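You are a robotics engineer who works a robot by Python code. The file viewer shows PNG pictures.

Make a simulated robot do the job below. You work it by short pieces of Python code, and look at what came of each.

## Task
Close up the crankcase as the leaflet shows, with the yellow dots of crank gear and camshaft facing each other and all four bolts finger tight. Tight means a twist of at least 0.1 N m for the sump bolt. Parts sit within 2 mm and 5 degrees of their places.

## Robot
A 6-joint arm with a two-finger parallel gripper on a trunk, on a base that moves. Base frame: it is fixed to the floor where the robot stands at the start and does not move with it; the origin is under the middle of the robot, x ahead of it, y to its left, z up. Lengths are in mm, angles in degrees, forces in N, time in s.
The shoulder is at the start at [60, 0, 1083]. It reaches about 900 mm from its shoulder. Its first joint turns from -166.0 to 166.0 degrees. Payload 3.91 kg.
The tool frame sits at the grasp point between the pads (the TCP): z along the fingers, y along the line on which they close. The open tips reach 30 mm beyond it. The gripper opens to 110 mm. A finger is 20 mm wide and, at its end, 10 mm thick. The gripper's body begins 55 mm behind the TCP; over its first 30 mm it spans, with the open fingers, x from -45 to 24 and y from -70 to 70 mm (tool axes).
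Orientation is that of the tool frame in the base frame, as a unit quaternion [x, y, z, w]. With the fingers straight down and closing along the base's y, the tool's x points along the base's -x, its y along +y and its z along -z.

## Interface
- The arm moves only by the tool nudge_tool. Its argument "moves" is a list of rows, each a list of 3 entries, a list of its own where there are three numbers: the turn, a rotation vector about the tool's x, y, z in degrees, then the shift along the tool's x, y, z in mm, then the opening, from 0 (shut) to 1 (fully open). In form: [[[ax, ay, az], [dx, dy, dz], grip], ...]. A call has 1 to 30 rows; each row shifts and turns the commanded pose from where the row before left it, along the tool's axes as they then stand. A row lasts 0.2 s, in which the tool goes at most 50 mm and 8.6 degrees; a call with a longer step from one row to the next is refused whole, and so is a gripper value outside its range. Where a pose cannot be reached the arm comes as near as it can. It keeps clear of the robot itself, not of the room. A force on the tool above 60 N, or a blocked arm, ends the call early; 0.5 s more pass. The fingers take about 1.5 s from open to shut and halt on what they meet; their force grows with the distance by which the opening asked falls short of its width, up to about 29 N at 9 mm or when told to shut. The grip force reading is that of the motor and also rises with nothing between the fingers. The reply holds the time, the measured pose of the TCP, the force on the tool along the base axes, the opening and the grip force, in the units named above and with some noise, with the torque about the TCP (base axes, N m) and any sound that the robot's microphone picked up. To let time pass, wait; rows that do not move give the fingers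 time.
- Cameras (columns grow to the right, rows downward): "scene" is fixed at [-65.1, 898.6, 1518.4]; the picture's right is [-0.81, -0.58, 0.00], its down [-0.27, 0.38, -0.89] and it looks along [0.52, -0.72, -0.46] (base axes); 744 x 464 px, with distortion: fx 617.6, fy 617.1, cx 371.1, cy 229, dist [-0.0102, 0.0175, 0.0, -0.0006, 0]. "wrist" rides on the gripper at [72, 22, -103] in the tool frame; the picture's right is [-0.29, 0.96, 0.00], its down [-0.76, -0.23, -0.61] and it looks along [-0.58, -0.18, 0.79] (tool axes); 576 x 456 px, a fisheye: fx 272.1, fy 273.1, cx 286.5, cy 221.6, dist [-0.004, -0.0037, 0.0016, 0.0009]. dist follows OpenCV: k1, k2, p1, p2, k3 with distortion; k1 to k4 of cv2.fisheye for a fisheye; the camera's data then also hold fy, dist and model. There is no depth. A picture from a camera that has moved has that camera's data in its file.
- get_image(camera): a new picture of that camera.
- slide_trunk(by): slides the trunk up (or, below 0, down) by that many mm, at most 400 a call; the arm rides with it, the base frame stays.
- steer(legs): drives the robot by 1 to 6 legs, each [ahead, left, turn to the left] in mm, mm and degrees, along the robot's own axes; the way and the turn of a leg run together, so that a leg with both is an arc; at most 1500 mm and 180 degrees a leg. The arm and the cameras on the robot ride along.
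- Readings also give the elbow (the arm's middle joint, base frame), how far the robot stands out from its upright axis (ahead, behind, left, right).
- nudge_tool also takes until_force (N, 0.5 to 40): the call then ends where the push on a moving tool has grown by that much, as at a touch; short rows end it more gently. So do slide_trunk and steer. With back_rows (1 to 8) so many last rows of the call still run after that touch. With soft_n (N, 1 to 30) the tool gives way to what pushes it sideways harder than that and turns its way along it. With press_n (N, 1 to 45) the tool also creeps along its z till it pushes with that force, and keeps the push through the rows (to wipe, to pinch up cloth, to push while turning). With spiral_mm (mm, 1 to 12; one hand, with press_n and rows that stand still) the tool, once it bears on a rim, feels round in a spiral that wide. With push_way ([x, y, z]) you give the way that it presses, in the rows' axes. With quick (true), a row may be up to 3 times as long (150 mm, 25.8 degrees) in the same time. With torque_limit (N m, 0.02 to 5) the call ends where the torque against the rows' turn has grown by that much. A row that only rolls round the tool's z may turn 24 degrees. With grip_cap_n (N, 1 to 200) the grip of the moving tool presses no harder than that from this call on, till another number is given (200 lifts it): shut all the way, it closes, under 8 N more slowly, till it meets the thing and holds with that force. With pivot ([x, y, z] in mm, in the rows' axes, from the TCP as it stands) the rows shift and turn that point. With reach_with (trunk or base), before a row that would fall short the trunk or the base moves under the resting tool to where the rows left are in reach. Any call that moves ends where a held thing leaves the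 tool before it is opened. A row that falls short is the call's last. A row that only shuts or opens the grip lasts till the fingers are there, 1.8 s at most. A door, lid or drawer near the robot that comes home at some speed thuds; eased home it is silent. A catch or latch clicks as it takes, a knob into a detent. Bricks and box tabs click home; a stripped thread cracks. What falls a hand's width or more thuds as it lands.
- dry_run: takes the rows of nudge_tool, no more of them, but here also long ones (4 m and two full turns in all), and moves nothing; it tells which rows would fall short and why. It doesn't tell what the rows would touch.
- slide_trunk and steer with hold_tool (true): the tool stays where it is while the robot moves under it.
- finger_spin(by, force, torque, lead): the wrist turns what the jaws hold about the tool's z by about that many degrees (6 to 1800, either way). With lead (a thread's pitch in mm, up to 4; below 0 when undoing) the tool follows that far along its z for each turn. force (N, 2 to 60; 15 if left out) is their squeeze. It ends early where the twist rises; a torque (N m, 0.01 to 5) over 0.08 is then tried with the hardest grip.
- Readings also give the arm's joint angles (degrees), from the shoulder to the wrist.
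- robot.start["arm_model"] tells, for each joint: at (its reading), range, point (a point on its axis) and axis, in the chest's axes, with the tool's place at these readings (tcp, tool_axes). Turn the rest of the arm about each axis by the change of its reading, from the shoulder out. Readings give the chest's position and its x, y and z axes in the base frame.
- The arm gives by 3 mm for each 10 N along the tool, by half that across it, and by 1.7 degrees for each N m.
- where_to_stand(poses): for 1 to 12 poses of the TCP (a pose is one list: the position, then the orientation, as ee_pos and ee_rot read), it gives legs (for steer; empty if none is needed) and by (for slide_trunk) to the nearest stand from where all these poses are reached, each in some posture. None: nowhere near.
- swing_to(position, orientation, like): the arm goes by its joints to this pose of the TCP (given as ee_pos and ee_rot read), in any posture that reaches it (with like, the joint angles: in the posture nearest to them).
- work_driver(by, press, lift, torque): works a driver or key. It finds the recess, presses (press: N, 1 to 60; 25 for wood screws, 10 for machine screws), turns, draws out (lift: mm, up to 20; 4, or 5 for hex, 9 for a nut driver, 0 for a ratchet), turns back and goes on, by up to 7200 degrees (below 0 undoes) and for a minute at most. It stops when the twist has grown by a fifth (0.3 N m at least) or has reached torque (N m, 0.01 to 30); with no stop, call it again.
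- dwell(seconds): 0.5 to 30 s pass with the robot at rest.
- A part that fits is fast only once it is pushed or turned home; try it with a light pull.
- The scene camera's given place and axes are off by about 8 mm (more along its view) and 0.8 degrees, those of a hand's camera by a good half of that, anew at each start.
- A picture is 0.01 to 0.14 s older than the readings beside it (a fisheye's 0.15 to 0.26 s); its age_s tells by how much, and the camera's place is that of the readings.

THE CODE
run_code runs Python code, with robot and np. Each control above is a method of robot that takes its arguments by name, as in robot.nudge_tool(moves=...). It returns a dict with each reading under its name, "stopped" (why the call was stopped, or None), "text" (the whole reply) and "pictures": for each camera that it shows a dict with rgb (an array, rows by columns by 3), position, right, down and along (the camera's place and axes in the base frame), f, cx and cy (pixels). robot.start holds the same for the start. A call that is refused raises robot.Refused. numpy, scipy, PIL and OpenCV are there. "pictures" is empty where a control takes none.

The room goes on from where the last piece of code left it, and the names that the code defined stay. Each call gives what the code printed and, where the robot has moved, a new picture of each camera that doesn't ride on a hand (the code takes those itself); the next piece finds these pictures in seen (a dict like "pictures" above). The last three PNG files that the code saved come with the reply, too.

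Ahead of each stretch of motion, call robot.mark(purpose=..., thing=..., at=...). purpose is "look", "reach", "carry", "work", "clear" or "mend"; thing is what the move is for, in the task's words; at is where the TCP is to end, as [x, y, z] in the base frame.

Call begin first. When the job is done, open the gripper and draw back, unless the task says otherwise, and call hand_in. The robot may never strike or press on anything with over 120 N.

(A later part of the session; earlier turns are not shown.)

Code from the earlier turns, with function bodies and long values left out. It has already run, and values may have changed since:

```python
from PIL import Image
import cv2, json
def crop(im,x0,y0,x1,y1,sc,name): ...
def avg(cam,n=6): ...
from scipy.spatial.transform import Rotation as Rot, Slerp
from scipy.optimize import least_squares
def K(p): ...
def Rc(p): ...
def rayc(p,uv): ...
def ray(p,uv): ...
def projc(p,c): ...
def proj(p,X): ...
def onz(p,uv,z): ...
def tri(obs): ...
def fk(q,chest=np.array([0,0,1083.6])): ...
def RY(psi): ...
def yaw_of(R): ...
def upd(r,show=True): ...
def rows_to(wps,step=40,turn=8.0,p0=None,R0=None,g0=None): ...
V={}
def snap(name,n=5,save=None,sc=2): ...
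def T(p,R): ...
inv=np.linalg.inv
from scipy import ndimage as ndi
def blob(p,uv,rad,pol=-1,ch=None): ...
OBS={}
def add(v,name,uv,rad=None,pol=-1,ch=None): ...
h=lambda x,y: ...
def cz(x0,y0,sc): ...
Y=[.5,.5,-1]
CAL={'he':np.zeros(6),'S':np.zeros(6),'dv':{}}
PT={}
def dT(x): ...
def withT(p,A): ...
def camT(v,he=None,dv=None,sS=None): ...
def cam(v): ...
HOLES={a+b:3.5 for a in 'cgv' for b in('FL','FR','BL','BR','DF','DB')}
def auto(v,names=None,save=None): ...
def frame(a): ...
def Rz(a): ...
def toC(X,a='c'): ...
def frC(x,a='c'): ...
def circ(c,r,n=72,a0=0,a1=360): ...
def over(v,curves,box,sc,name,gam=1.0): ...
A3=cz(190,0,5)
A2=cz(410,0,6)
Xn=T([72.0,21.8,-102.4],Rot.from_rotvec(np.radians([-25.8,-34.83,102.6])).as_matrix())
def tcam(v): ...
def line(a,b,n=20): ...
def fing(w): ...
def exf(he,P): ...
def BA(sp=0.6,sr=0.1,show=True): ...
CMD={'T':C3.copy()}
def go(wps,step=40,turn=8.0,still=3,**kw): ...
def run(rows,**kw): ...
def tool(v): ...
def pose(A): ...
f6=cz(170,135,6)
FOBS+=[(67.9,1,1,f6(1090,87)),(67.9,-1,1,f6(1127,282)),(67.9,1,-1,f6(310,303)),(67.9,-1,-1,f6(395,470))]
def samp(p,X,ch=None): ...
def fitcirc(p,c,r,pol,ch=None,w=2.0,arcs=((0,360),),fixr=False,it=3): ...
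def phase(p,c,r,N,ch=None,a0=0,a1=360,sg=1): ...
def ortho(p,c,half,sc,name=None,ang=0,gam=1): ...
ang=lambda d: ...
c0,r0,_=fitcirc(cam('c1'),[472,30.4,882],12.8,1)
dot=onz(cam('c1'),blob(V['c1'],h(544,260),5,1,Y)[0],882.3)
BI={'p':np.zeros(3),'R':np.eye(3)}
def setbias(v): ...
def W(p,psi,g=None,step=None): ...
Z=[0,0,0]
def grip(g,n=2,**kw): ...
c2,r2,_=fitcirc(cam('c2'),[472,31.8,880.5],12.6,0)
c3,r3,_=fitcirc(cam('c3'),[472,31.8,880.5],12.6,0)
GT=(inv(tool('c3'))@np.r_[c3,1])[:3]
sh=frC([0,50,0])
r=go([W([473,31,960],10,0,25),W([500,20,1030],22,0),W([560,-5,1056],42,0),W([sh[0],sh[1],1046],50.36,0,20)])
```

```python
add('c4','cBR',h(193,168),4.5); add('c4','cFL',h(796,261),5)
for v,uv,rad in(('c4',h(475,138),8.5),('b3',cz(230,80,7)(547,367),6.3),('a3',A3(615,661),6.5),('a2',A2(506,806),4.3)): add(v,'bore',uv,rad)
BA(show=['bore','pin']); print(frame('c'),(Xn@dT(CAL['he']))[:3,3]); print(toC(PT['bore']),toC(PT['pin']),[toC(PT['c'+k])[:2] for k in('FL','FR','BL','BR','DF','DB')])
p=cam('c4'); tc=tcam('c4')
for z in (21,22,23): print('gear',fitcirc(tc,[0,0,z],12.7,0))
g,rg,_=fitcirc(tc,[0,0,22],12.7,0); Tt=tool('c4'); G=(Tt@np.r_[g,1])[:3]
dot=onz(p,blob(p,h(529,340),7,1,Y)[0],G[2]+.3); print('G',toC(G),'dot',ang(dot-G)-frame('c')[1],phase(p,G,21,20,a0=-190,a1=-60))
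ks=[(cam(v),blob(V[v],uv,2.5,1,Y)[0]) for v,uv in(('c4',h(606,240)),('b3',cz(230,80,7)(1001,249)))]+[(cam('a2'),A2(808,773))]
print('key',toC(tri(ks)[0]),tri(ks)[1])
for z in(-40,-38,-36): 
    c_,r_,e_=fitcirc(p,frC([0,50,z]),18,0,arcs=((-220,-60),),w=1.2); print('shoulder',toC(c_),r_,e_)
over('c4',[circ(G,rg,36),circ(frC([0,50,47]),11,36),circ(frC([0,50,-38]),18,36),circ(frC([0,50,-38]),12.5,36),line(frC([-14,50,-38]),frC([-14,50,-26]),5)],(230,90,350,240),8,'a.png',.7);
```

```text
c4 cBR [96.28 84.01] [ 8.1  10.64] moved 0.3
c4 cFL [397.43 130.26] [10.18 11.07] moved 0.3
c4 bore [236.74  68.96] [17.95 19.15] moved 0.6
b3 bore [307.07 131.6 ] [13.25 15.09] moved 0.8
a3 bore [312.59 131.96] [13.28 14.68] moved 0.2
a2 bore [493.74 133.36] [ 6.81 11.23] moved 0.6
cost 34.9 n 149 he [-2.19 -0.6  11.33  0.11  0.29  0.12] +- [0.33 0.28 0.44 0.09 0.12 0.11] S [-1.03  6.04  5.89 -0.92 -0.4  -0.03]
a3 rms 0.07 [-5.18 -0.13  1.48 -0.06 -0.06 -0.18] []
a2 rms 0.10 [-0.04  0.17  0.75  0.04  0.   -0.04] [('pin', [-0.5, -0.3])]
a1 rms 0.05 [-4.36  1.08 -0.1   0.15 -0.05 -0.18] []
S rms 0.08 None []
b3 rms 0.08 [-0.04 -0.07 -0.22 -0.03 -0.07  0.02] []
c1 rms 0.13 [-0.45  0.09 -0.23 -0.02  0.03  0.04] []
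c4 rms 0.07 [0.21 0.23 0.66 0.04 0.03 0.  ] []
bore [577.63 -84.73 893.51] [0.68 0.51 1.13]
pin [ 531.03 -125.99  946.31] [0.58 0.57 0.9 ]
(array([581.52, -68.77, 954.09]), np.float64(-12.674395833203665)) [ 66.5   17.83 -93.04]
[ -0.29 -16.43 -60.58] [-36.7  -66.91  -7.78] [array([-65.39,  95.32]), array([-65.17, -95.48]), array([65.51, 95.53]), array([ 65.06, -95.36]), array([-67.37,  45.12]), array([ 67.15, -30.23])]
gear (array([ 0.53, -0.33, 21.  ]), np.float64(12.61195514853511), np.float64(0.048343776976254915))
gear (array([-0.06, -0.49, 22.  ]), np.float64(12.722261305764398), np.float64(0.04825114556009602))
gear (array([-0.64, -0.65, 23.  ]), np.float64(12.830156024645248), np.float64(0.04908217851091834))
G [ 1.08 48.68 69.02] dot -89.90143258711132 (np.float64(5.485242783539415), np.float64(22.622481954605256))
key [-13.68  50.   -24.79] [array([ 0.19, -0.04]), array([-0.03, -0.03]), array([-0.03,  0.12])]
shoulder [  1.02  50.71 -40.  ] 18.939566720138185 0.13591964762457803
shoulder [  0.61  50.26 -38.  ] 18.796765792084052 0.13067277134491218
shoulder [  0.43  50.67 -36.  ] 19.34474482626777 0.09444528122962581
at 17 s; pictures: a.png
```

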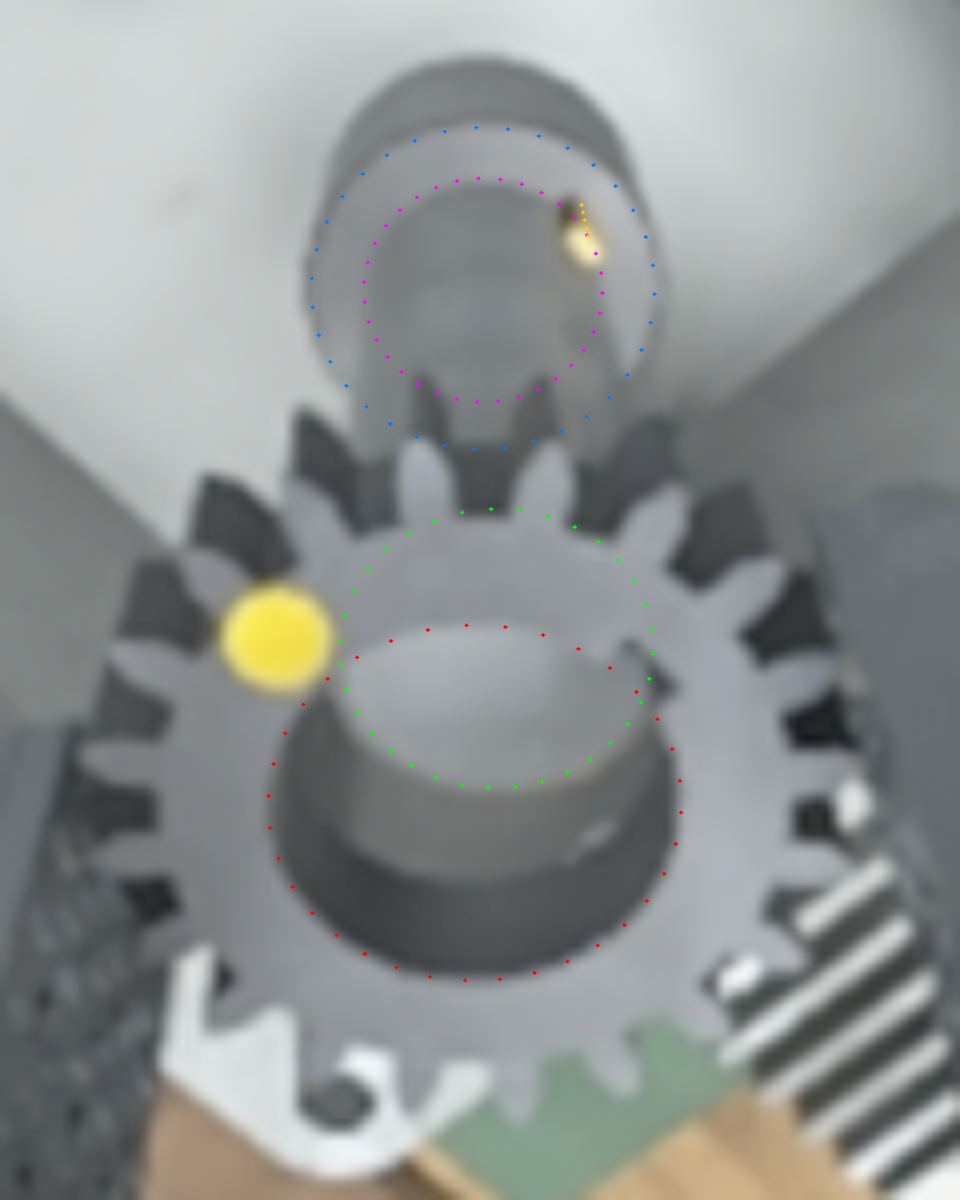

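```python
def loc(v,names=None,sp=1.0,sr=0.12):
    for it in range(2):
        auto(v,names) if it else quiet(auto,v,names)
        l=[(PT[n],uv) for (a,n),uv in OBS.items() if a==v and n in PT]
        if not l: print('no points'); return
        X=np.array([a for a,_ in l]);U=np.array([u for _,u in l])
        def f(x):
            A=camT(v,dv=x); return np.r_[(projc(V[v],(X-A[:3,3])@A[:3,:3])-U).ravel()/.15,x/np.array([sp]*3+[sr]*3)]
        o=least_squares(f,np.zeros(6),loss='soft_l1',f_scale=2); CAL['dv'][v]=o.x
    print('dv',o.x,'rms %.2f'%np.sqrt(np.mean((o.fun[:-6]*.15)**2)))
import io,contextlib
def quiet(fn,*a,**k):
    with contextlib.redirect_stdout(io.StringIO()): return fn(*a,**k)
ap=lambda A,x:np.array(x,float)@A[:3,:3].T+A[:3,3]
def TP(target,psi,off): return np.array(target,float)-RY(psi)@np.array(off,float)
setbias('c4'); GB=np.array([-0.06,-0.49,34]); psi=yaw_of(tool('c4')[:3,:3])-0.13
r=go([W(TP(frC([0,50.2,49.5]),psi,GB),psi,0,5)])
snap('c5',6); loc('c5'); setbias('c5'); print('gear bottom',toC(ap(tool('c5'),GB)))
```

```text
tool [ 592.78  -21.14 1045.1 ] yaw 50.35 lean [ 0.15 -0.26] bias [ 0.19 -1.58 -0.9 ] [-0.26 -0.15 -0.01]
t 17.7 pos [592.3, -17.9, 1040.3] yaw 50.31 lean [-0.1   0.21] F [-0.3, -0.3, -0.5] T [0.02, 0.05, 0.0] w 46.9 ff 28.9 stop: None
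    {'mean force': [-0.15, 0.04, -0.53], 'joint angles': [-13.3, 45.6, 0.0, 59.1, 0.2, 75.3, -37.0], "joints allow a turn about the tool's z of": [210.0, -130.0]}
    cmd [ 591.92  -17.94 1038.49] meas-cmd [0.38 0.04 1.81] [-0.05 -0.05  0.08]
c5 [('cDB', [0.0, 0.0]), ('gBL', [0.0, -0.0])]
dv [ 0.18 -1.31  0.08  0.03  0.02 -0.01] rms 0.02
tool [ 592.33  -18.89 1038.86] yaw 50.30 lean [-0.23  0.07] bias [ 0.41 -0.95  0.37] [-0.18  0.08  0.07]
gear bottom [-0.07 50.88 50.77]
at 18 s; pictures: scene
```

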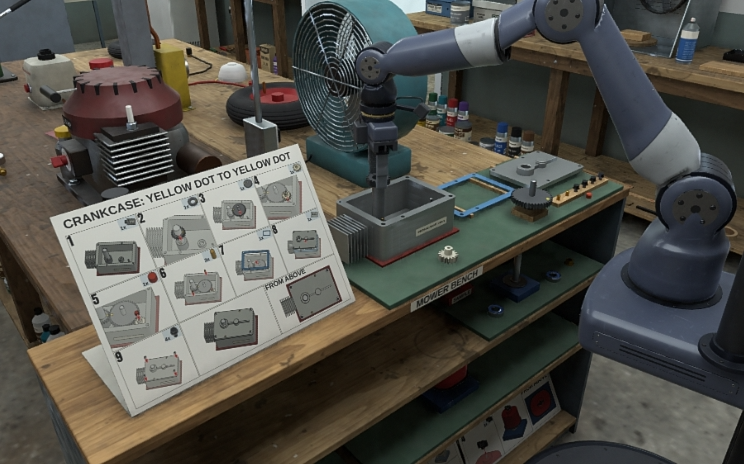

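```python
def auto(v,names=None):
    p=cam(v); ok=[]
    for n in (names or HOLES):
        if n not in PT: continue
        uv=proj(p,PT[n])[0]
        if not(5<uv[0]<571 and 4<uv[1]<315): continue
        r0=HOLES[n]; best=None
        for dx in np.arange(-3,3.1,1):
            for dy in np.arange(-3,3.1,1):
                c=PT[n]+[dx,dy,0]; vv=samp(p,np.r_[circ(c,r0*1.35,13)[:-1],circ(c,r0*.7,13)[:-1]]); sc=np.quantile(vv[:12]-vv[12:],.25)+.3*np.mean(vv[:12]-vv[12:])
                if best is None or sc>best[0]: best=(sc,c)
        c,r_,e=fitcirc(p,best[1],r0,1,w=1.3)
        vv=samp(p,np.r_[circ(c,r0*1.35,13)[:-1],circ(c,r0*.6,13)[:-1]])
        if abs(r_-r0)<.55 and e<.17 and np.quantile(vv[:12]-vv[12:],.1)>12: OBS[(v,n)]=proj(p,c)[0]; ok.append('%s r%.2f d%s'%(n,r_,np.round((c-PT[n])[:2],1)))
    print(v,ok)
_G={}
def samp(p,X,ch=None):
    key=(id(p['rgb']),None if ch is None else tuple(ch))
    if key not in _G:
        im=p['rgb'].astype(float); _G[key]=(p['rgb'],im.mean(2) if ch is None else im@np.array(ch,float))
    uv=proj(p,X); return ndi.map_coordinates(_G[key][1],[uv[:,1],uv[:,0]],order=1,mode='nearest')
for v,ns in(('c4',['cFL','cBR','cDF','cDB']),('a2',['gFL','gDF','gFR','vFL','vDF']),('a1',['vFR','vDF'])):
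    print([(n,round(fitcirc(cam(v),PT[n],3.5,1,w=1.3)[1],2)) for n in ns])
print(fitcirc(cam('c4'),PT['bore'],7.3,1,w=1.3))
HOLES['bore']=7.4
loc('c5'); setbias('c5'); print('gear bottom',toC(ap(tool('c5'),GB)))
```

```text
[('cFL', np.float64(4.24)), ('cBR', np.float64(4.27)), ('cDF', np.float64(3.9)), ('cDB', np.float64(3.84))]
[('gFL', np.float64(3.9)), ('gDF', np.float64(3.91)), ('gFR', np.float64(3.99)), ('vFL', np.float64(4.0)), ('vDF', np.float64(3.47))]
[('vFR', np.float64(3.71)), ('vDF', np.float64(3.51))]
(array([577.89, -84.91, 893.51]), np.float64(8.258038497133786), np.float64(0.10132001524150867))
c5 ['cDF r3.92 d[0. 0.]', 'cDB r3.86 d[-0. -0.]']
dv [-0.1  -1.37  0.25  0.04  0.04 -0.01] rms 0.03
tool [ 592.49  -19.07 1038.67] yaw 50.31 lean [-0.25  0.08] bias [ 0.57 -1.13  0.18] [-0.18  0.09  0.08]
gear bottom [ 0.12 50.74 50.58]
at 18 s; pictures: none, as the robot has not moved
```

```python
for k in('FL','FR','BL','BR'): HOLES['c'+k]=4.25; HOLES['g'+k]=3.95; HOLES['v'+k]=3.9
for k in('DF','DB'): HOLES['c'+k]=3.9; HOLES['g'+k]=3.95; HOLES['v'+k]=3.5
HOLES['bore']=8.25
loc('c5'); setbias('c5'); print('gear bottom',toC(ap(tool('c5'),GB)))
r=go([W(TP(frC([0,50.3,48]),psi,GB),psi,0,4),W(TP(frC([0,50.3,30]),psi,GB),psi,0,4)],until_force=6,still=2)
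snap('c6',6,'a.png'); loc('c6'); print(pose(tool('c6')),'gear bottom',toC(ap(tool('c6'),GB)))
```

```text
c5 ['cFL r4.29 d[-0.1  0.1]', 'cBL r4.10 d[-0.3 -0.3]', 'cBR r4.31 d[ 0.  -0.1]', 'cDF r3.93 d[-0.   0.1]', 'cDB r3.86 d[-0.  0.]', 'gBL r3.95 d[0.1 0.1]', 'bore r8.27 d[0.2 0. ]']
dv [-0.08 -1.46  0.14  0.    0.05 -0.  ] rms 0.13
tool [ 592.42  -19.07 1038.75] yaw 50.31 lean [-0.22  0.11] bias [ 0.49 -1.13  0.26] [-0.15  0.07  0.08]
gear bottom [ 0.05 50.74 50.65]
t 20.1 pos [591.5, -17.9, 1017.8] yaw 50.31 lean [-0.15  0.06] F [-0.5, -0.6, -1.1] T [-0.01, -0.04, -0.01] w 46.9 ff 28.7 stop: None
    {'mean force': [-0.61, -0.44, -1.35], 'joint angles': [-13.3, 46.9, 0.0, 60.6, 0.2, 72.6, -37.0], "joints allow a turn about the tool's z of": [210.0, -130.0]}
    cmd [ 591.65  -18.29 1017.83] meas-cmd [-0.15  0.39 -0.03] [-0.09  0.22  0.17]
c6 ['cFL r4.29 d[-0.  0.]', 'cBL r4.26 d[-0.1 -0.1]', 'cBR r4.32 d[-0. -0.]', 'cDF r3.97 d[-0.1  0.1]', 'cDB r3.90 d[ 0. -0.]', 'gBL r3.98 d[-0.  0.]', 'bore r8.27 d[ 0.3 -0. ]']
dv [-0.78 -0.99  0.44  0.04  0.02  0.03] rms 0.11
[ 592.78  -18.91 1016.77] yaw 50.32 lean [-0.21  0.07] gear bottom [ 0.38 50.96 28.68]
at 20 s; pictures: scene, a.png
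```

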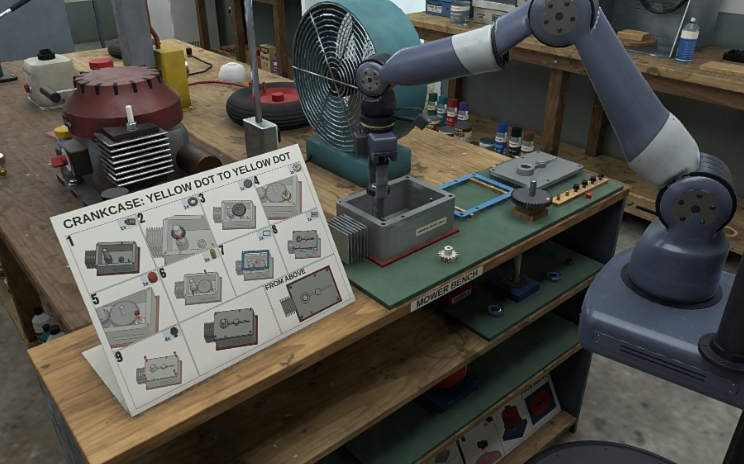

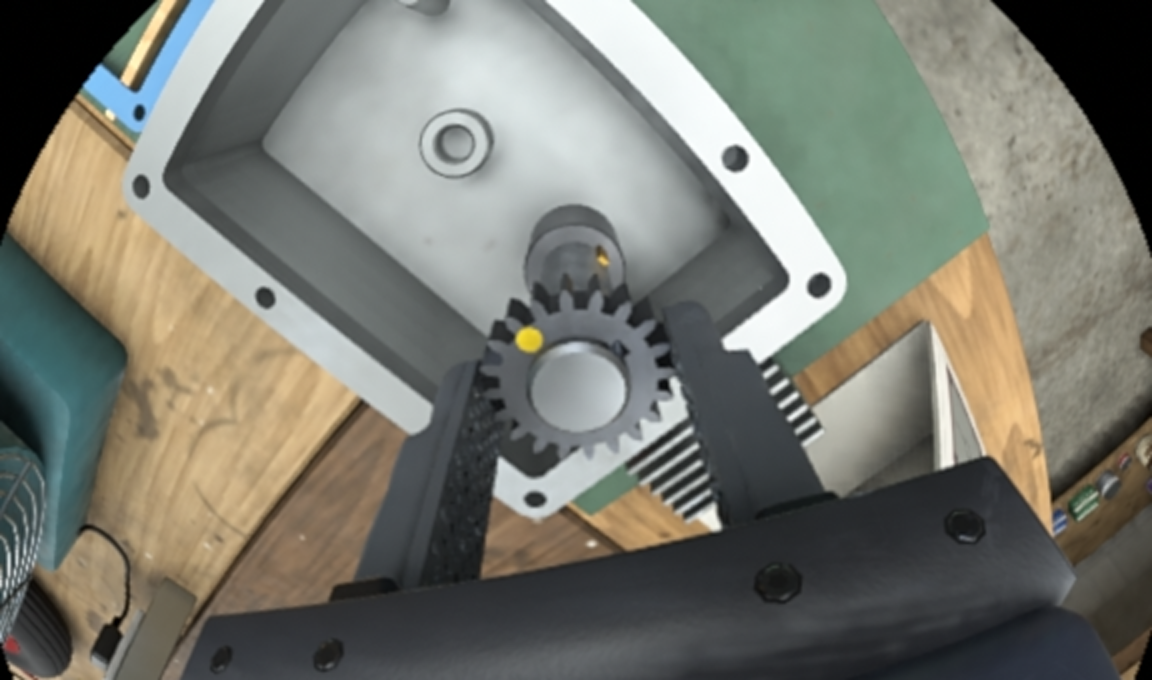

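```python
r=go([W(TP(frC([0,50.3,-20]),psi,GB),psi,0,5),W(TP(frC([0,50.3,-42]),psi,GB),psi,0,2.5)],until_force=7,still=2)
r=upd(robot.dwell(seconds=0.5))
snap('c7',6,'a.png'); loc('c7'); print(pose(tool('c7')),'gear bottom',toC(ap(tool('c7'),GB)))
```

```text
t 24.7 pos [591.9, -17.1, 949.9] yaw 50.31 lean [-0.1  -0.05] F [0.3, -2.8, 4.4] T [-0.01, 0.03, 0.01] w 46.9 ff 28.4 stop: None
    {'mean force': [1.33, -2.92, 4.28], 'joint angles': [-13.3, 52.0, 0.0, 64.2, 0.1, 63.8, -36.9], "joints allow a turn about the tool's z of": [210.0, -130.0]}
    cmd [591.65 -18.29 945.83] meas-cmd [0.25 1.19 4.07] [-0.19  0.17  0.17]
t 25.2 pos [591.9, -17.1, 949.9] yaw 50.31 lean [-0.1  -0.05] F [1.4, -1.9, 4.6] T [-0.06, 0.01, 0.01] w 46.9 ff 28.8 stop: None
    {'mean force': [1.25, -2.28, 4.12], 'joint angles': [-13.3, 52.0, 0.0, 64.2, 0.1, 63.8, -36.9]}
c7 ['cFL r4.34 d[-0.  0.]', 'cDF r4.02 d[-0.  0.]', 'cDB r3.93 d[-0.2  0.1]', 'bore r8.38 d[ 0.4 -0.2]']
dv [ 0.   -0.3   0.06  0.15 -0.1   0.07] rms 0.32
[592.55 -18.97 948.48] yaw 50.32 lean [-0.2  0. ] gear bottom [  0.18  50.81 -39.61]
at 25 s; pictures: scene, a.png
```

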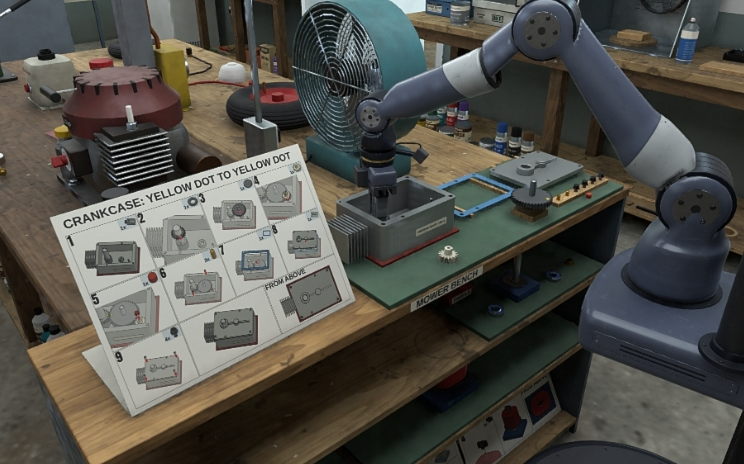

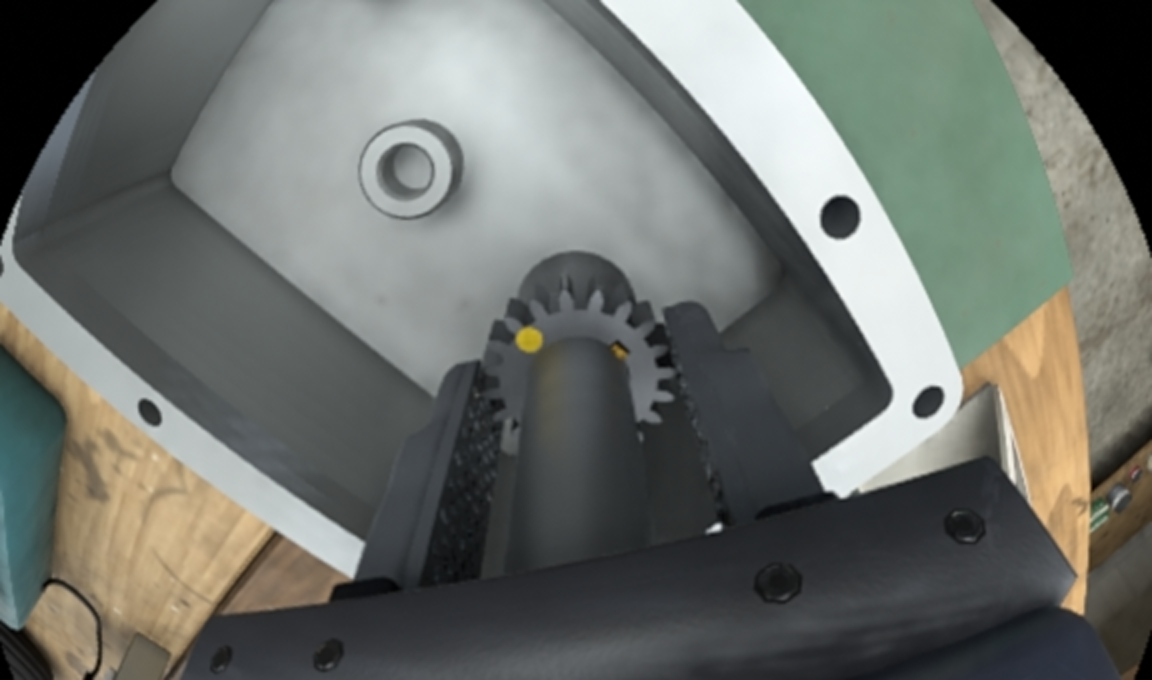

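```python
robot.mark(purpose='work',thing='crank gear',at=[592,-19,948])
r=run([[Z,[0,0,1.5],0]]*2+[[Z,Z,0]]*3)
snap('c8',6); loc('c8'); print(pose(tool('c8')),'gear bottom',toC(ap(tool('c8'),GB)))
crop(V['c8']['rgb'],230,110,350,240,8,'a.png')
BA(1.0,0.12,show=['bore','pin']); print(frame('c'),(Xn@dT(CAL['he']))[:3,3]); print(toC(PT['bore']),toC(PT['pin']),[toC(PT['c'+k])[:2] for k in('FL','FR','BL','BR','DF','DB')])
for v in('c6','c7','c8'): print(pose(tool(v)),'gear bottom',toC(ap(tool(v),GB)))
```

```text
t 26.3 pos [591.9, -17.1, 949.9] yaw 50.31 lean [-0.1  -0.05] F [0.1, -3.8, 9.0] T [-0.06, 0.07, 0.03] w 46.9 ff 28.3 stop: None
    {'mean force': [0.85, -3.26, 8.78], 'joint angles': [-13.3, 52.1, 0.0, 64.1, 0.2, 63.8, -36.9], "joints allow a turn about the tool's z of": [210.0, -130.0]}
    cmd [591.65 -18.29 942.83] meas-cmd [0.25 1.19 7.07] [-0.19  0.17  0.17]
c8 ['cFL r4.34 d[-0.  0.]', 'cDF r4.01 d[-0.  0.]', 'cDB r3.93 d[-0.2  0.1]', 'bore r8.37 d[ 0.4 -0.2]']
dv [-0.   -0.33  0.05  0.15 -0.1   0.07] rms 0.33
[592.54 -18.98 948.48] yaw 50.32 lean [-0.18  0.02] gear bottom [  0.19  50.81 -39.61]
cost 47.3 n 193 he [-2.05 -0.62 11.29  0.11  0.24  0.08] +- [0.31 0.26 0.44 0.09 0.12 0.12] S [-0.71  6.44  6.27 -0.88 -0.43 -0.04]
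a3 rms 0.09 [-4.98  0.03  1.1  -0.12  0.02 -0.16] []
a2 rms 0.11 [ 0.34  0.56  0.55 -0.01  0.05 -0.03] [('pin', [-0.4, -0.3])]
a1 rms 0.05 [-3.96  1.76 -0.39  0.13 -0.02 -0.18] []
S rms 0.09 None []
b3 rms 0.11 [ 0.19  0.09 -0.57 -0.08 -0.    0.03] [('bore', [0.3, 0.4])]
c1 rms 0.13 [-0.43  0.46 -0.28 -0.05  0.09  0.03] []
c4 rms 0.04 [ 0.49  0.69  0.5  -0.02  0.02 -0.05] []
c5 rms 0.05 [ 0.15 -0.95  0.06 -0.02  0.05 -0.04] []
c6 rms 0.04 [-0.61 -0.42  0.41  0.03  0.02 -0.01] []
c7 rms 0.09 [ 0.14  0.17 -0.02  0.08 -0.08  0.05] []
c8 rms 0.10 [ 0.14  0.13 -0.02  0.07 -0.08  0.05] []
bore [578.28 -84.48 894.03] [0.6  0.48 1.11]
pin [ 531.39 -125.71  946.78] [0.55 0.58 0.89]
(array([581.8 , -68.51, 954.54]), np.float64(-12.622082039449122)) [ 66.49  17.98 -93.06]
[  0.05 -16.35 -60.51] [-36.69 -66.84  -7.77] [array([-65.41,  95.38]), array([-65.16, -95.4 ]), array([65.43, 95.4 ]), array([ 65.15, -95.38]), array([-67.42,  45.23]), array([ 67.28, -30.18])]
[ 593.04  -18.52 1017.15] yaw 50.35 lean [-0.2   0.06] gear bottom [ 0.39 51.08 28.61]
[592.83 -18.58 948.92] yaw 50.35 lean [-0.13  0.05] gear bottom [  0.23  50.97 -39.62]
[592.83 -18.58 948.92] yaw 50.34 lean [-0.12  0.06] gear bottom [  0.24  50.98 -39.62]
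at 26 s; pictures: scene, a.png
```

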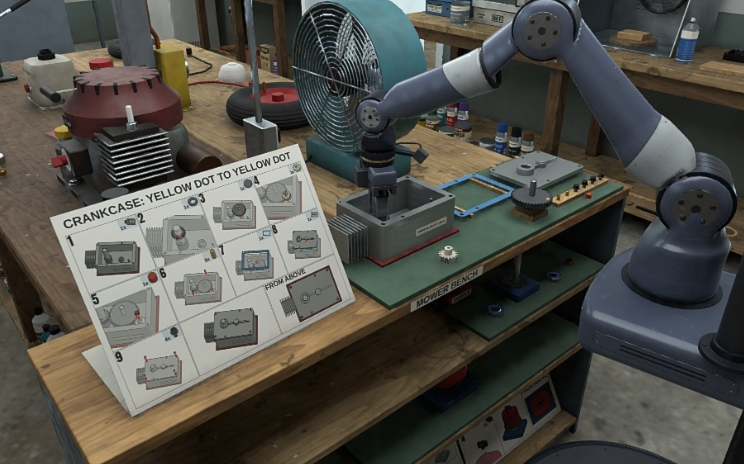

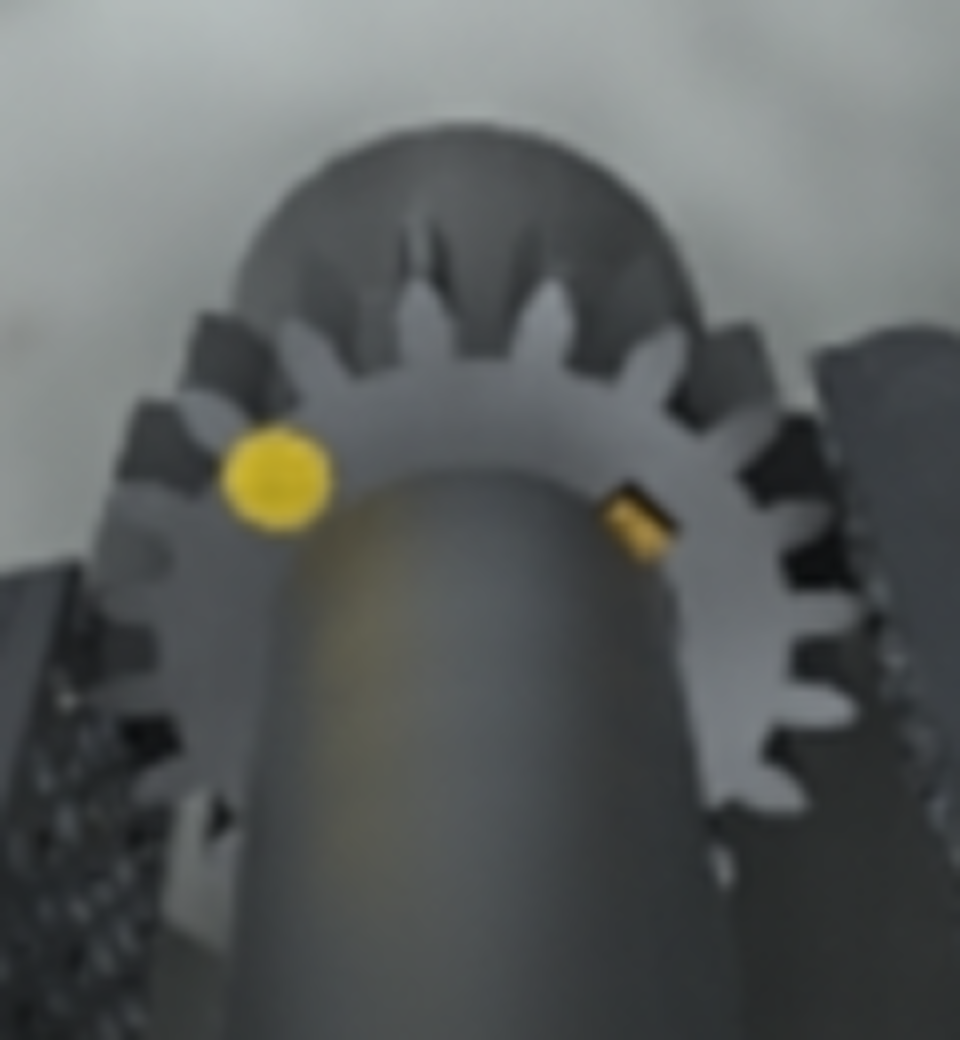

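```python
robot.mark(purpose='clear',thing='crank gear',at=[592,-19,1045])
r=run([[Z,[0,0,-6],0],[Z,Z,0.5]])
BI['p']=np.array([.3,-.3,0]); 
ct=PT['camtop']; print(ct)
robot.mark(purpose='reach',thing='camshaft',at=[ct[0],ct[1],956])
r=go([W([592.5,-18.7,985],50.3,0.5,15),W([592,-19,1045],50.3,0.5,30),W([450,-250,1045],50.3,0.33),W([ct[0],ct[1],1000],50.3,0.33,30)])
snap('d1',8,'a.png'); loc('d1'); print(pose(tool('d1')))
```

```text
t 27.0 pos [592.4, -15.8, 950.8] yaw 50.31 lean [0.21 0.35] F [1.0, -0.5, -0.1] T [-0.03, 0.02, -0.02] w 55.2 ff 0.2 stop: None
    {'joint angles': [-13.4, 51.6, 0.0, 64.7, 0.4, 63.3, -37.0], "joints allow a turn about the tool's z of": [210.0, -130.0]}
    cmd [591.64 -18.3  948.83] meas-cmd [0.76 2.5  1.97] [ 0.21 -0.15  0.17]
[ 389.28 -328.37  953.78]
t 31.7 pos [388.0, -327.8, 1003.1] yaw 50.31 lean [0.21 0.35] F [0.2, -0.2, -0.8] T [0.0, -0.01, -0.03] w 36.0 ff 0.0 stop: None
    {'mean force': [-0.06, -0.05, -0.02], 'joint angles': [28.3, 24.6, 0.0, 100.7, 0.6, 54.7, -78.8], "joints allow a turn about the tool's z of": [250.0, -90.0]}
    cmd [ 388.98 -328.07 1000.  ] meas-cmd [-0.98  0.27  3.1 ] [ 0.21 -0.15  0.09]
d1 ['gFL r4.11 d[-0.1 -0.3]', 'gFR r4.09 d[-0.1  0.1]', 'gDF r4.14 d[0.1 0.2]', 'gDB r4.17 d[ 0.2 -0.2]', 'vFL r4.17 d[0. 0.]', 'vDF r3.88 d[-0.1 -0.1]']
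dv [-1.82 -1.01 -1.67  0.12  0.03 -0.04] rms 0.11
[ 387.63 -330.08 1002.63] yaw 50.38 lean [0.07 0.21]
at 32 s; pictures: scene, a.png
```

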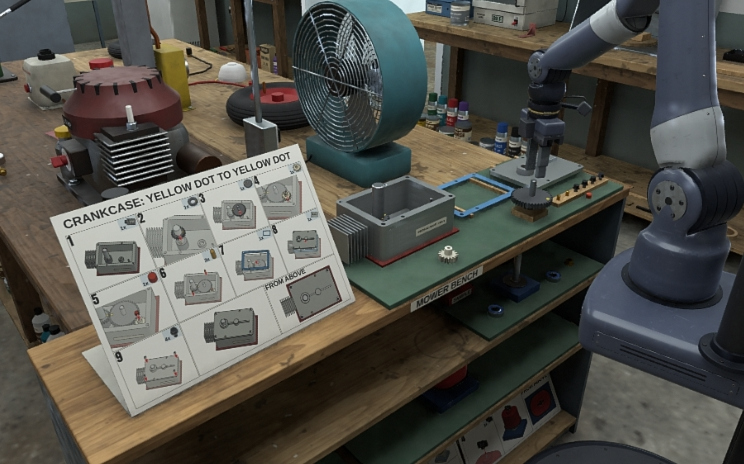

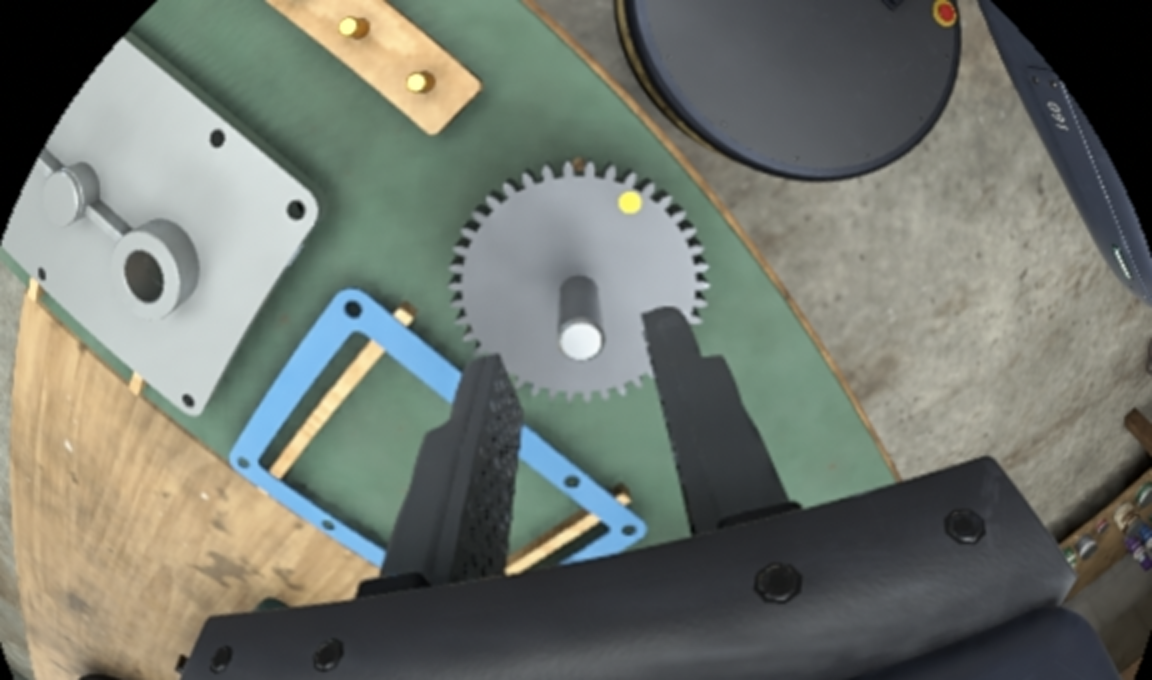

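```python
for k in [k for k in OBS if k[0] in('c8','c5')]: OBS.pop(k)
add('d1','camtop',h(580,341),9.5,1); add('d1','camdot',h(630,202),5.7,1,Y); add('d1','vBL',h(188,400),2.8); add('d1','vDB',h(42,273),2.5); add('d1','gBR',h(243,462),2.8)
a2=cz(40,10,5)
for v,n,uv,rad in(('d1','dw1',h(417,82),4),('d1','dw2',h(349,26),4),('a1','dw1',h(798,233),2.6),('a1','dw2',h(736,246),2.6),('a2','dw1',a2(610,438),2.8),('a2','dw2',a2(486,502),2.6)): add(v,n,uv,rad,1,[0,1,-.6])
BA(1.0,0.12,show=['camtop','camdot','dw1','dw2']); print(frame('c'),(Xn@dT(CAL['he']))[:3,3])
def fitgear(p,c,r,N,arcs,ch=None):
    def F(c2):
        z=0
        for a0,a1 in arcs:
            a1=a0+np.floor((a1-a0)*N/360+1e-6)*360/N; a=np.radians(np.arange(a0,a1,.5))
            for rr in r:
                v=samp(p,np.r_[c2,c[2]]+rr*np.c_[np.cos(a),np.sin(a),0*a],ch); v=v-ndi.uniform_filter1d(v,int(720/N)); z+=(v*np.exp(1j*N*a)).sum()
        return z
    from scipy.optimize import minimize
    o=minimize(lambda x:-abs(F(x)),c[:2],method='Nelder-Mead',options=dict(initial_simplex=np.array(c[:2])+np.array([[0,0],[.5,0],[0,.5]]),xatol=.01))
    return np.r_[o.x,c[2]],np.degrees(np.angle(F(o.x)))/N
zc=PT['camdot'][2]-.3
for v,arcs in(('d1',((-190,-10),(35,80),(130,170))),('a2',((0,360),)),('a1',((0,360),))):
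    cc,ph=fitgear(cam(v),np.r_[PT['camtop'][:2],zc],(42.5,44,45),40,arcs,[1,-1,1]); print(v,cc,ph,ang(PT['camdot']-cc),(ang(PT['camdot']-cc)-ph)%9,np.linalg.norm(PT['camdot']-cc))
print(pose(tool('d1')),fitcirc(cam('d1'),PT['camtop'],6,-1))
ct=PT['camtop']
over('S',[circ(ct,7,12),circ([ct[0],ct[1],zc],46.4),circ([ct[0],ct[1],zc-12],46.4)],(500,170,565,230),14,'a.png');
```

```text
d1 camtop [290.07 170.17] [18.2  19.97] moved 0.3
d1 camdot [314.52 100.79] [10.46 10.9 ] moved 0.2
d1 vBL [ 93.61 199.76] [4.53 7.25] moved 0.1
d1 vDB [ 20.48 136.6 ] [3.55 6.39] moved 0.4
d1 gBR [121.09 231.  ] [4.43 6.38] moved 0.3
d1 dw1 [207.72  40.72] [8.06 9.25] moved 0.5
d1 dw2 [173.56  12.79] [7.66 8.87] moved 0.7
a1 dw1 [398.92 117.09] [4.86 5.24] moved 0.9
a1 dw2 [367.9  123.13] [4.98 5.81] moved 0.4
a2 dw1 [161.62  97.22] [5.37 6.23] moved 0.0
a2 dw2 [136.92 110.17] [4.54 5.52] moved 0.2
cost 50.4 n 199 he [-2.07 -0.63 11.27  0.1   0.25  0.12] +- [0.29 0.25 0.44 0.08 0.1  0.1 ] S [-0.6   5.56 12.05 -0.9  -0.41 -0.  ]
a3 rms 0.09 [-4.84 -0.43  1.45 -0.11 -0.01 -0.15] []
a2 rms 0.11 [ 1.77 -0.35  0.69 -0.02  0.04 -0.  ] [('pin', [-0.4, -0.3])]
a1 rms 0.06 [-0.92  0.5  -0.03  0.08 -0.02 -0.16] []
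S rms 0.09 None []
b3 rms 0.11 [ 0.3  -0.33 -0.23 -0.07 -0.02  0.05] []
c1 rms 0.13 [-0.56  0.87 -0.21 -0.06  0.07  0.04] []
c4 rms 0.03 [ 0.73  0.4   0.65  0.    0.02 -0.02] []
c6 rms 0.03 [-0.33 -0.68  0.36  0.02  0.02  0.02] []
c7 rms 0.14 [ 0.48  0.18 -0.32  0.09 -0.1   0.06] []
d1 rms 0.08 [-0.5  -0.24 -0.3   0.04  0.02 -0.06] []
camdot [ 353.19 -330.89  916.97] [0.78 0.86 0.83]
camtop [ 389.44 -326.5   954.32] [0.74 0.82 0.79]
dw1 [ 357.71 -416.71  891.52] [0.9  1.04 0.93]
dw2 [ 349.61 -451.59  891.32] [0.97 1.14 0.94]
(array([581.17, -68.25, 955.26]), np.float64(-12.682125506358584)) [ 66.52  17.96 -93.08]
d1 [ 389.56 -326.43  916.67] 2.232453508235596 -173.00765443847288 4.759892053291509 36.64098522813286
a2 [ 389.39 -326.8   916.67] 2.1490616741437436 -173.54997891434712 4.300959411509126 36.435929580769105
a1 [ 389.6  -326.62  916.67] 2.1284878658265605 -173.30817267497625 4.563339459197181 36.65889437546324
[ 388.23 -328.13 1002.12] yaw 50.39 lean [0.14 0.24] (array([ 389.51, -326.49,  954.32]), np.float64(5.812375878336145), np.float64(0.049061742509837636))
at 32 s; pictures: a.png
```

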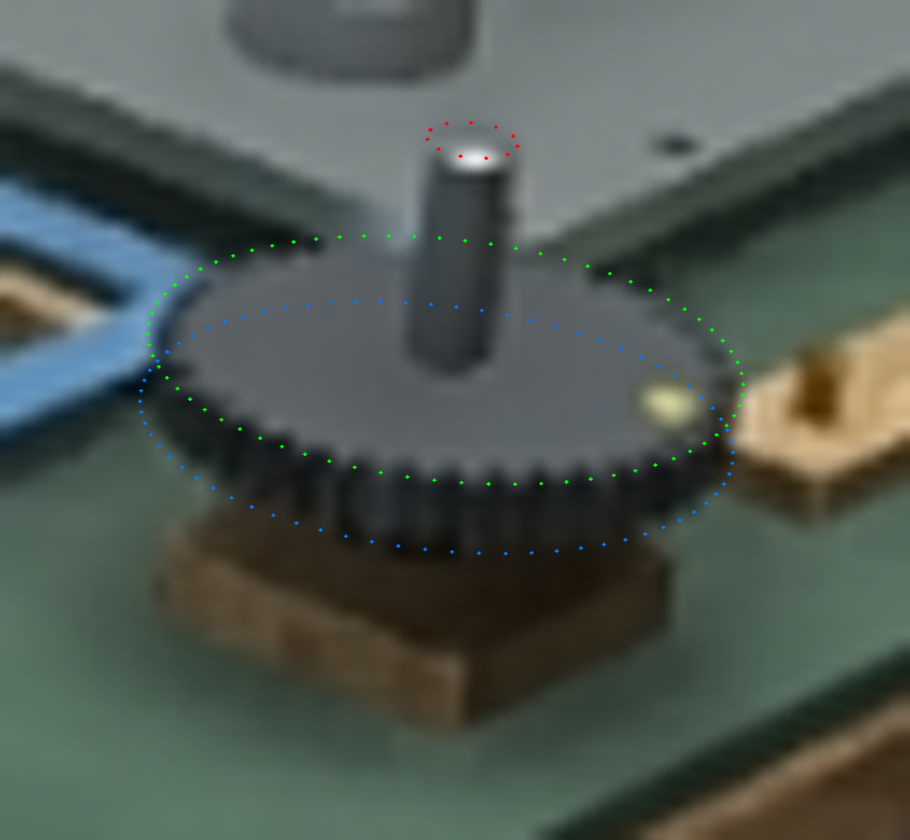

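```python
setbias('d1')
r=go([W([389.5,-326.5,975],50.3,0.27,20),W([389.5,-326.5,956],50.3,0.27,12)],still=2)
snap('d2',4); loc('d2'); print(pose(tool('d2')))
cc,ph=fitgear(cam('d2'),np.array([389.5,-326.5,zc]),(42.5,44,45),40,((-200,-50),),[1,-1,1]); o=ap(inv(tool('d2')),cc); print(cc,ph,o)
assert abs(o[0])<2.5 and abs(o[1])<2.5
r=run(([[Z,[o[0]*.7,o[1]*.7,0],0.27]] if np.hypot(*o[:2])>.8 else [])+[[Z,Z,0.0],[Z,Z,0.0]])
snap('d3',6,'a.png'); loc('d3'); print(pose(tool('d3')))
cc,ph=fitgear(cam('d3'),np.array([389.5,-326.5,zc]),(42.5,44,45),40,((-200,-50),),[1,-1,1]); CT=ap(inv(tool('d3')),cc); print(cc,ph,CT)
```

```text
tool [ 388.23 -328.13 1002.12] yaw 50.39 lean [0.14 0.24] bias [-0.75 -0.06  2.12] [ 0.09 -0.08  0.17]
t 33.0 pos [392.4, -325.0, 956.5] yaw 50.31 lean [-0.26  0.01] F [-0.1, -0.3, 0.6] T [0.0, 0.02, 0.01] w 29.9 ff 0.2 stop: None
    {'mean force': [0.25, -0.64, 0.04], 'joint angles': [27.6, 30.4, 0.0, 102.4, 0.0, 47.4, -77.7], "joints allow a turn about the tool's z of": [250.0, -90.0]}
    cmd [ 390.25 -326.44  953.88] meas-cmd [2.15 1.44 2.62] [0.1  0.18 0.18]
d2 ['gFR r4.11 d[-0. -0.]', 'gDF r4.07 d[ 0.  -0.1]', 'vFL r4.26 d[-0. -0.]', 'vBL r4.07 d[0.3 0.1]', 'vDF r3.97 d[-0.1  0. ]']
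dv [-0.3   0.15 -0.16  0.09  0.06  0.06] rms 0.11
[ 392.48 -325.67  956.01] yaw 50.40 lean [-0.34 -0.06]
[ 389.46 -326.28  916.67] 2.310769505745257 [ 2.22  1.78 39.36]
t 34.1 pos [389.3, -325.4, 955.4] yaw 50.31 lean [-0.21 -0.1 ] F [-1.2, 1.5, -0.1] T [0.04, 0.1, -0.02] w 13.9 ff 28.4 stop: None
    {'mean force': [-1.55, 1.12, 0.48], 'joint angles': [27.6, 30.2, 0.0, 102.9, -0.3, 46.9, -77.5], "joints allow a turn about the tool's z of": [250.0, -90.0]}
    cmd [ 388.3  -326.83  953.88] meas-cmd [1.   1.43 1.52] [-0.01  0.13  0.18]
d3 ['gFR r4.07 d[-0.1 -0.1]', 'gDF r4.05 d[0.1 0. ]', 'gDB r4.21 d[0.2 0. ]', 'vFL r4.25 d[-0. -0.]', 'vBL r4.05 d[-0.   0.2]', 'vDF r3.98 d[-0.   0.1]']
dv [-0.44  1.37  0.29  0.17 -0.07 -0.08] rms 0.08
[ 390.8  -325.37  955.16] yaw 50.35 lean [-0.3 -0.3]
[ 389.97 -326.62  916.67] 2.358110324570797 [ 1.21 -0.19 38.5 ]
at 34 s; pictures: scene, a.png
```

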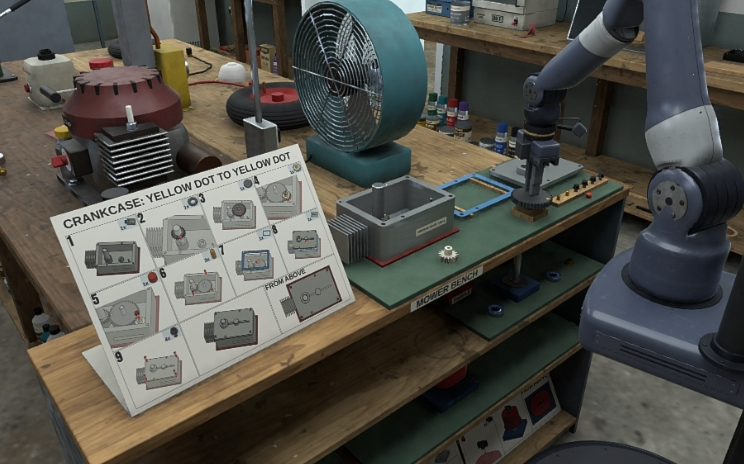

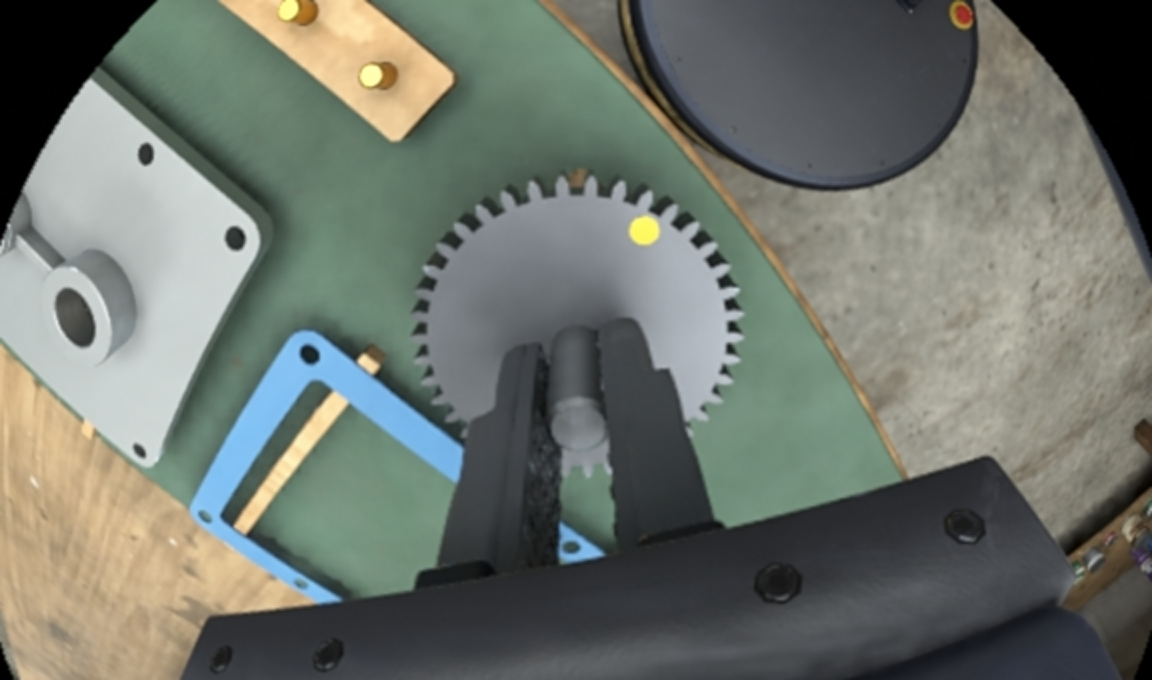

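```python
def nobias(): BI['p']=np.zeros(3); BI['R']=np.eye(3)
nobias(); psi=50.35-109.5-0.1
P=TP(frC([0,-16.2,12]),psi,CT); print(P)
robot.mark(purpose='carry',thing='camshaft',at=[P[0],P[1],967])
c0=CMD['T'][:3,3]
r=go([W(c0+[0,0,30],50.2,0,12),W([410,-300,1040],35,0),W([530,-150,1070],-35,0),W([P[0],P[1],1062],psi,0,30),W(P,psi,0,20)],turn=8.4)
snap('d4',8,'a.png'); loc('d4'); print(pose(tool('d4')))
crop(seen['scene']['rgb'] if False else avg('scene',4)['rgb'],340,130,470,250,8,'b.png')
```

```text
[ 578.39  -85.   1005.76]
t 39.5 pos [581.6, -85.2, 1007.3] yaw -59.18 lean [-0.07 -0.36] F [0.1, -0.3, -5.3] T [0.02, -0.02, 0.02] w 13.9 ff 29.3 stop: None
    {'mean force': [0.09, 0.11, -5.05], 'joint angles': [-6.8, 44.0, 0.0, 67.7, -0.3, 68.2, 66.2], "joints allow a turn about the tool's z of": [100.0, -230.0]}
    cmd [ 578.39  -85.   1005.76] meas-cmd [ 3.21 -0.2   1.54] [-0.36  0.07  0.07]
d4 ['cFR r4.21 d[-0.2  0. ]', 'cBL r4.34 d[-0.   0.1]', 'cDF r3.96 d[ 0.1 -0.1]', 'cDB r3.83 d[ 0.1 -0. ]', 'gov r2.84 d[-0.1  0. ]']
dv [0.74 0.18 1.08 0.06 0.04 0.12] rms 0.14
[ 581.48  -84.65 1006.36] yaw -59.03 lean [ 0.06 -0.22]
at 40 s; pictures: scene, a.png, b.png
```

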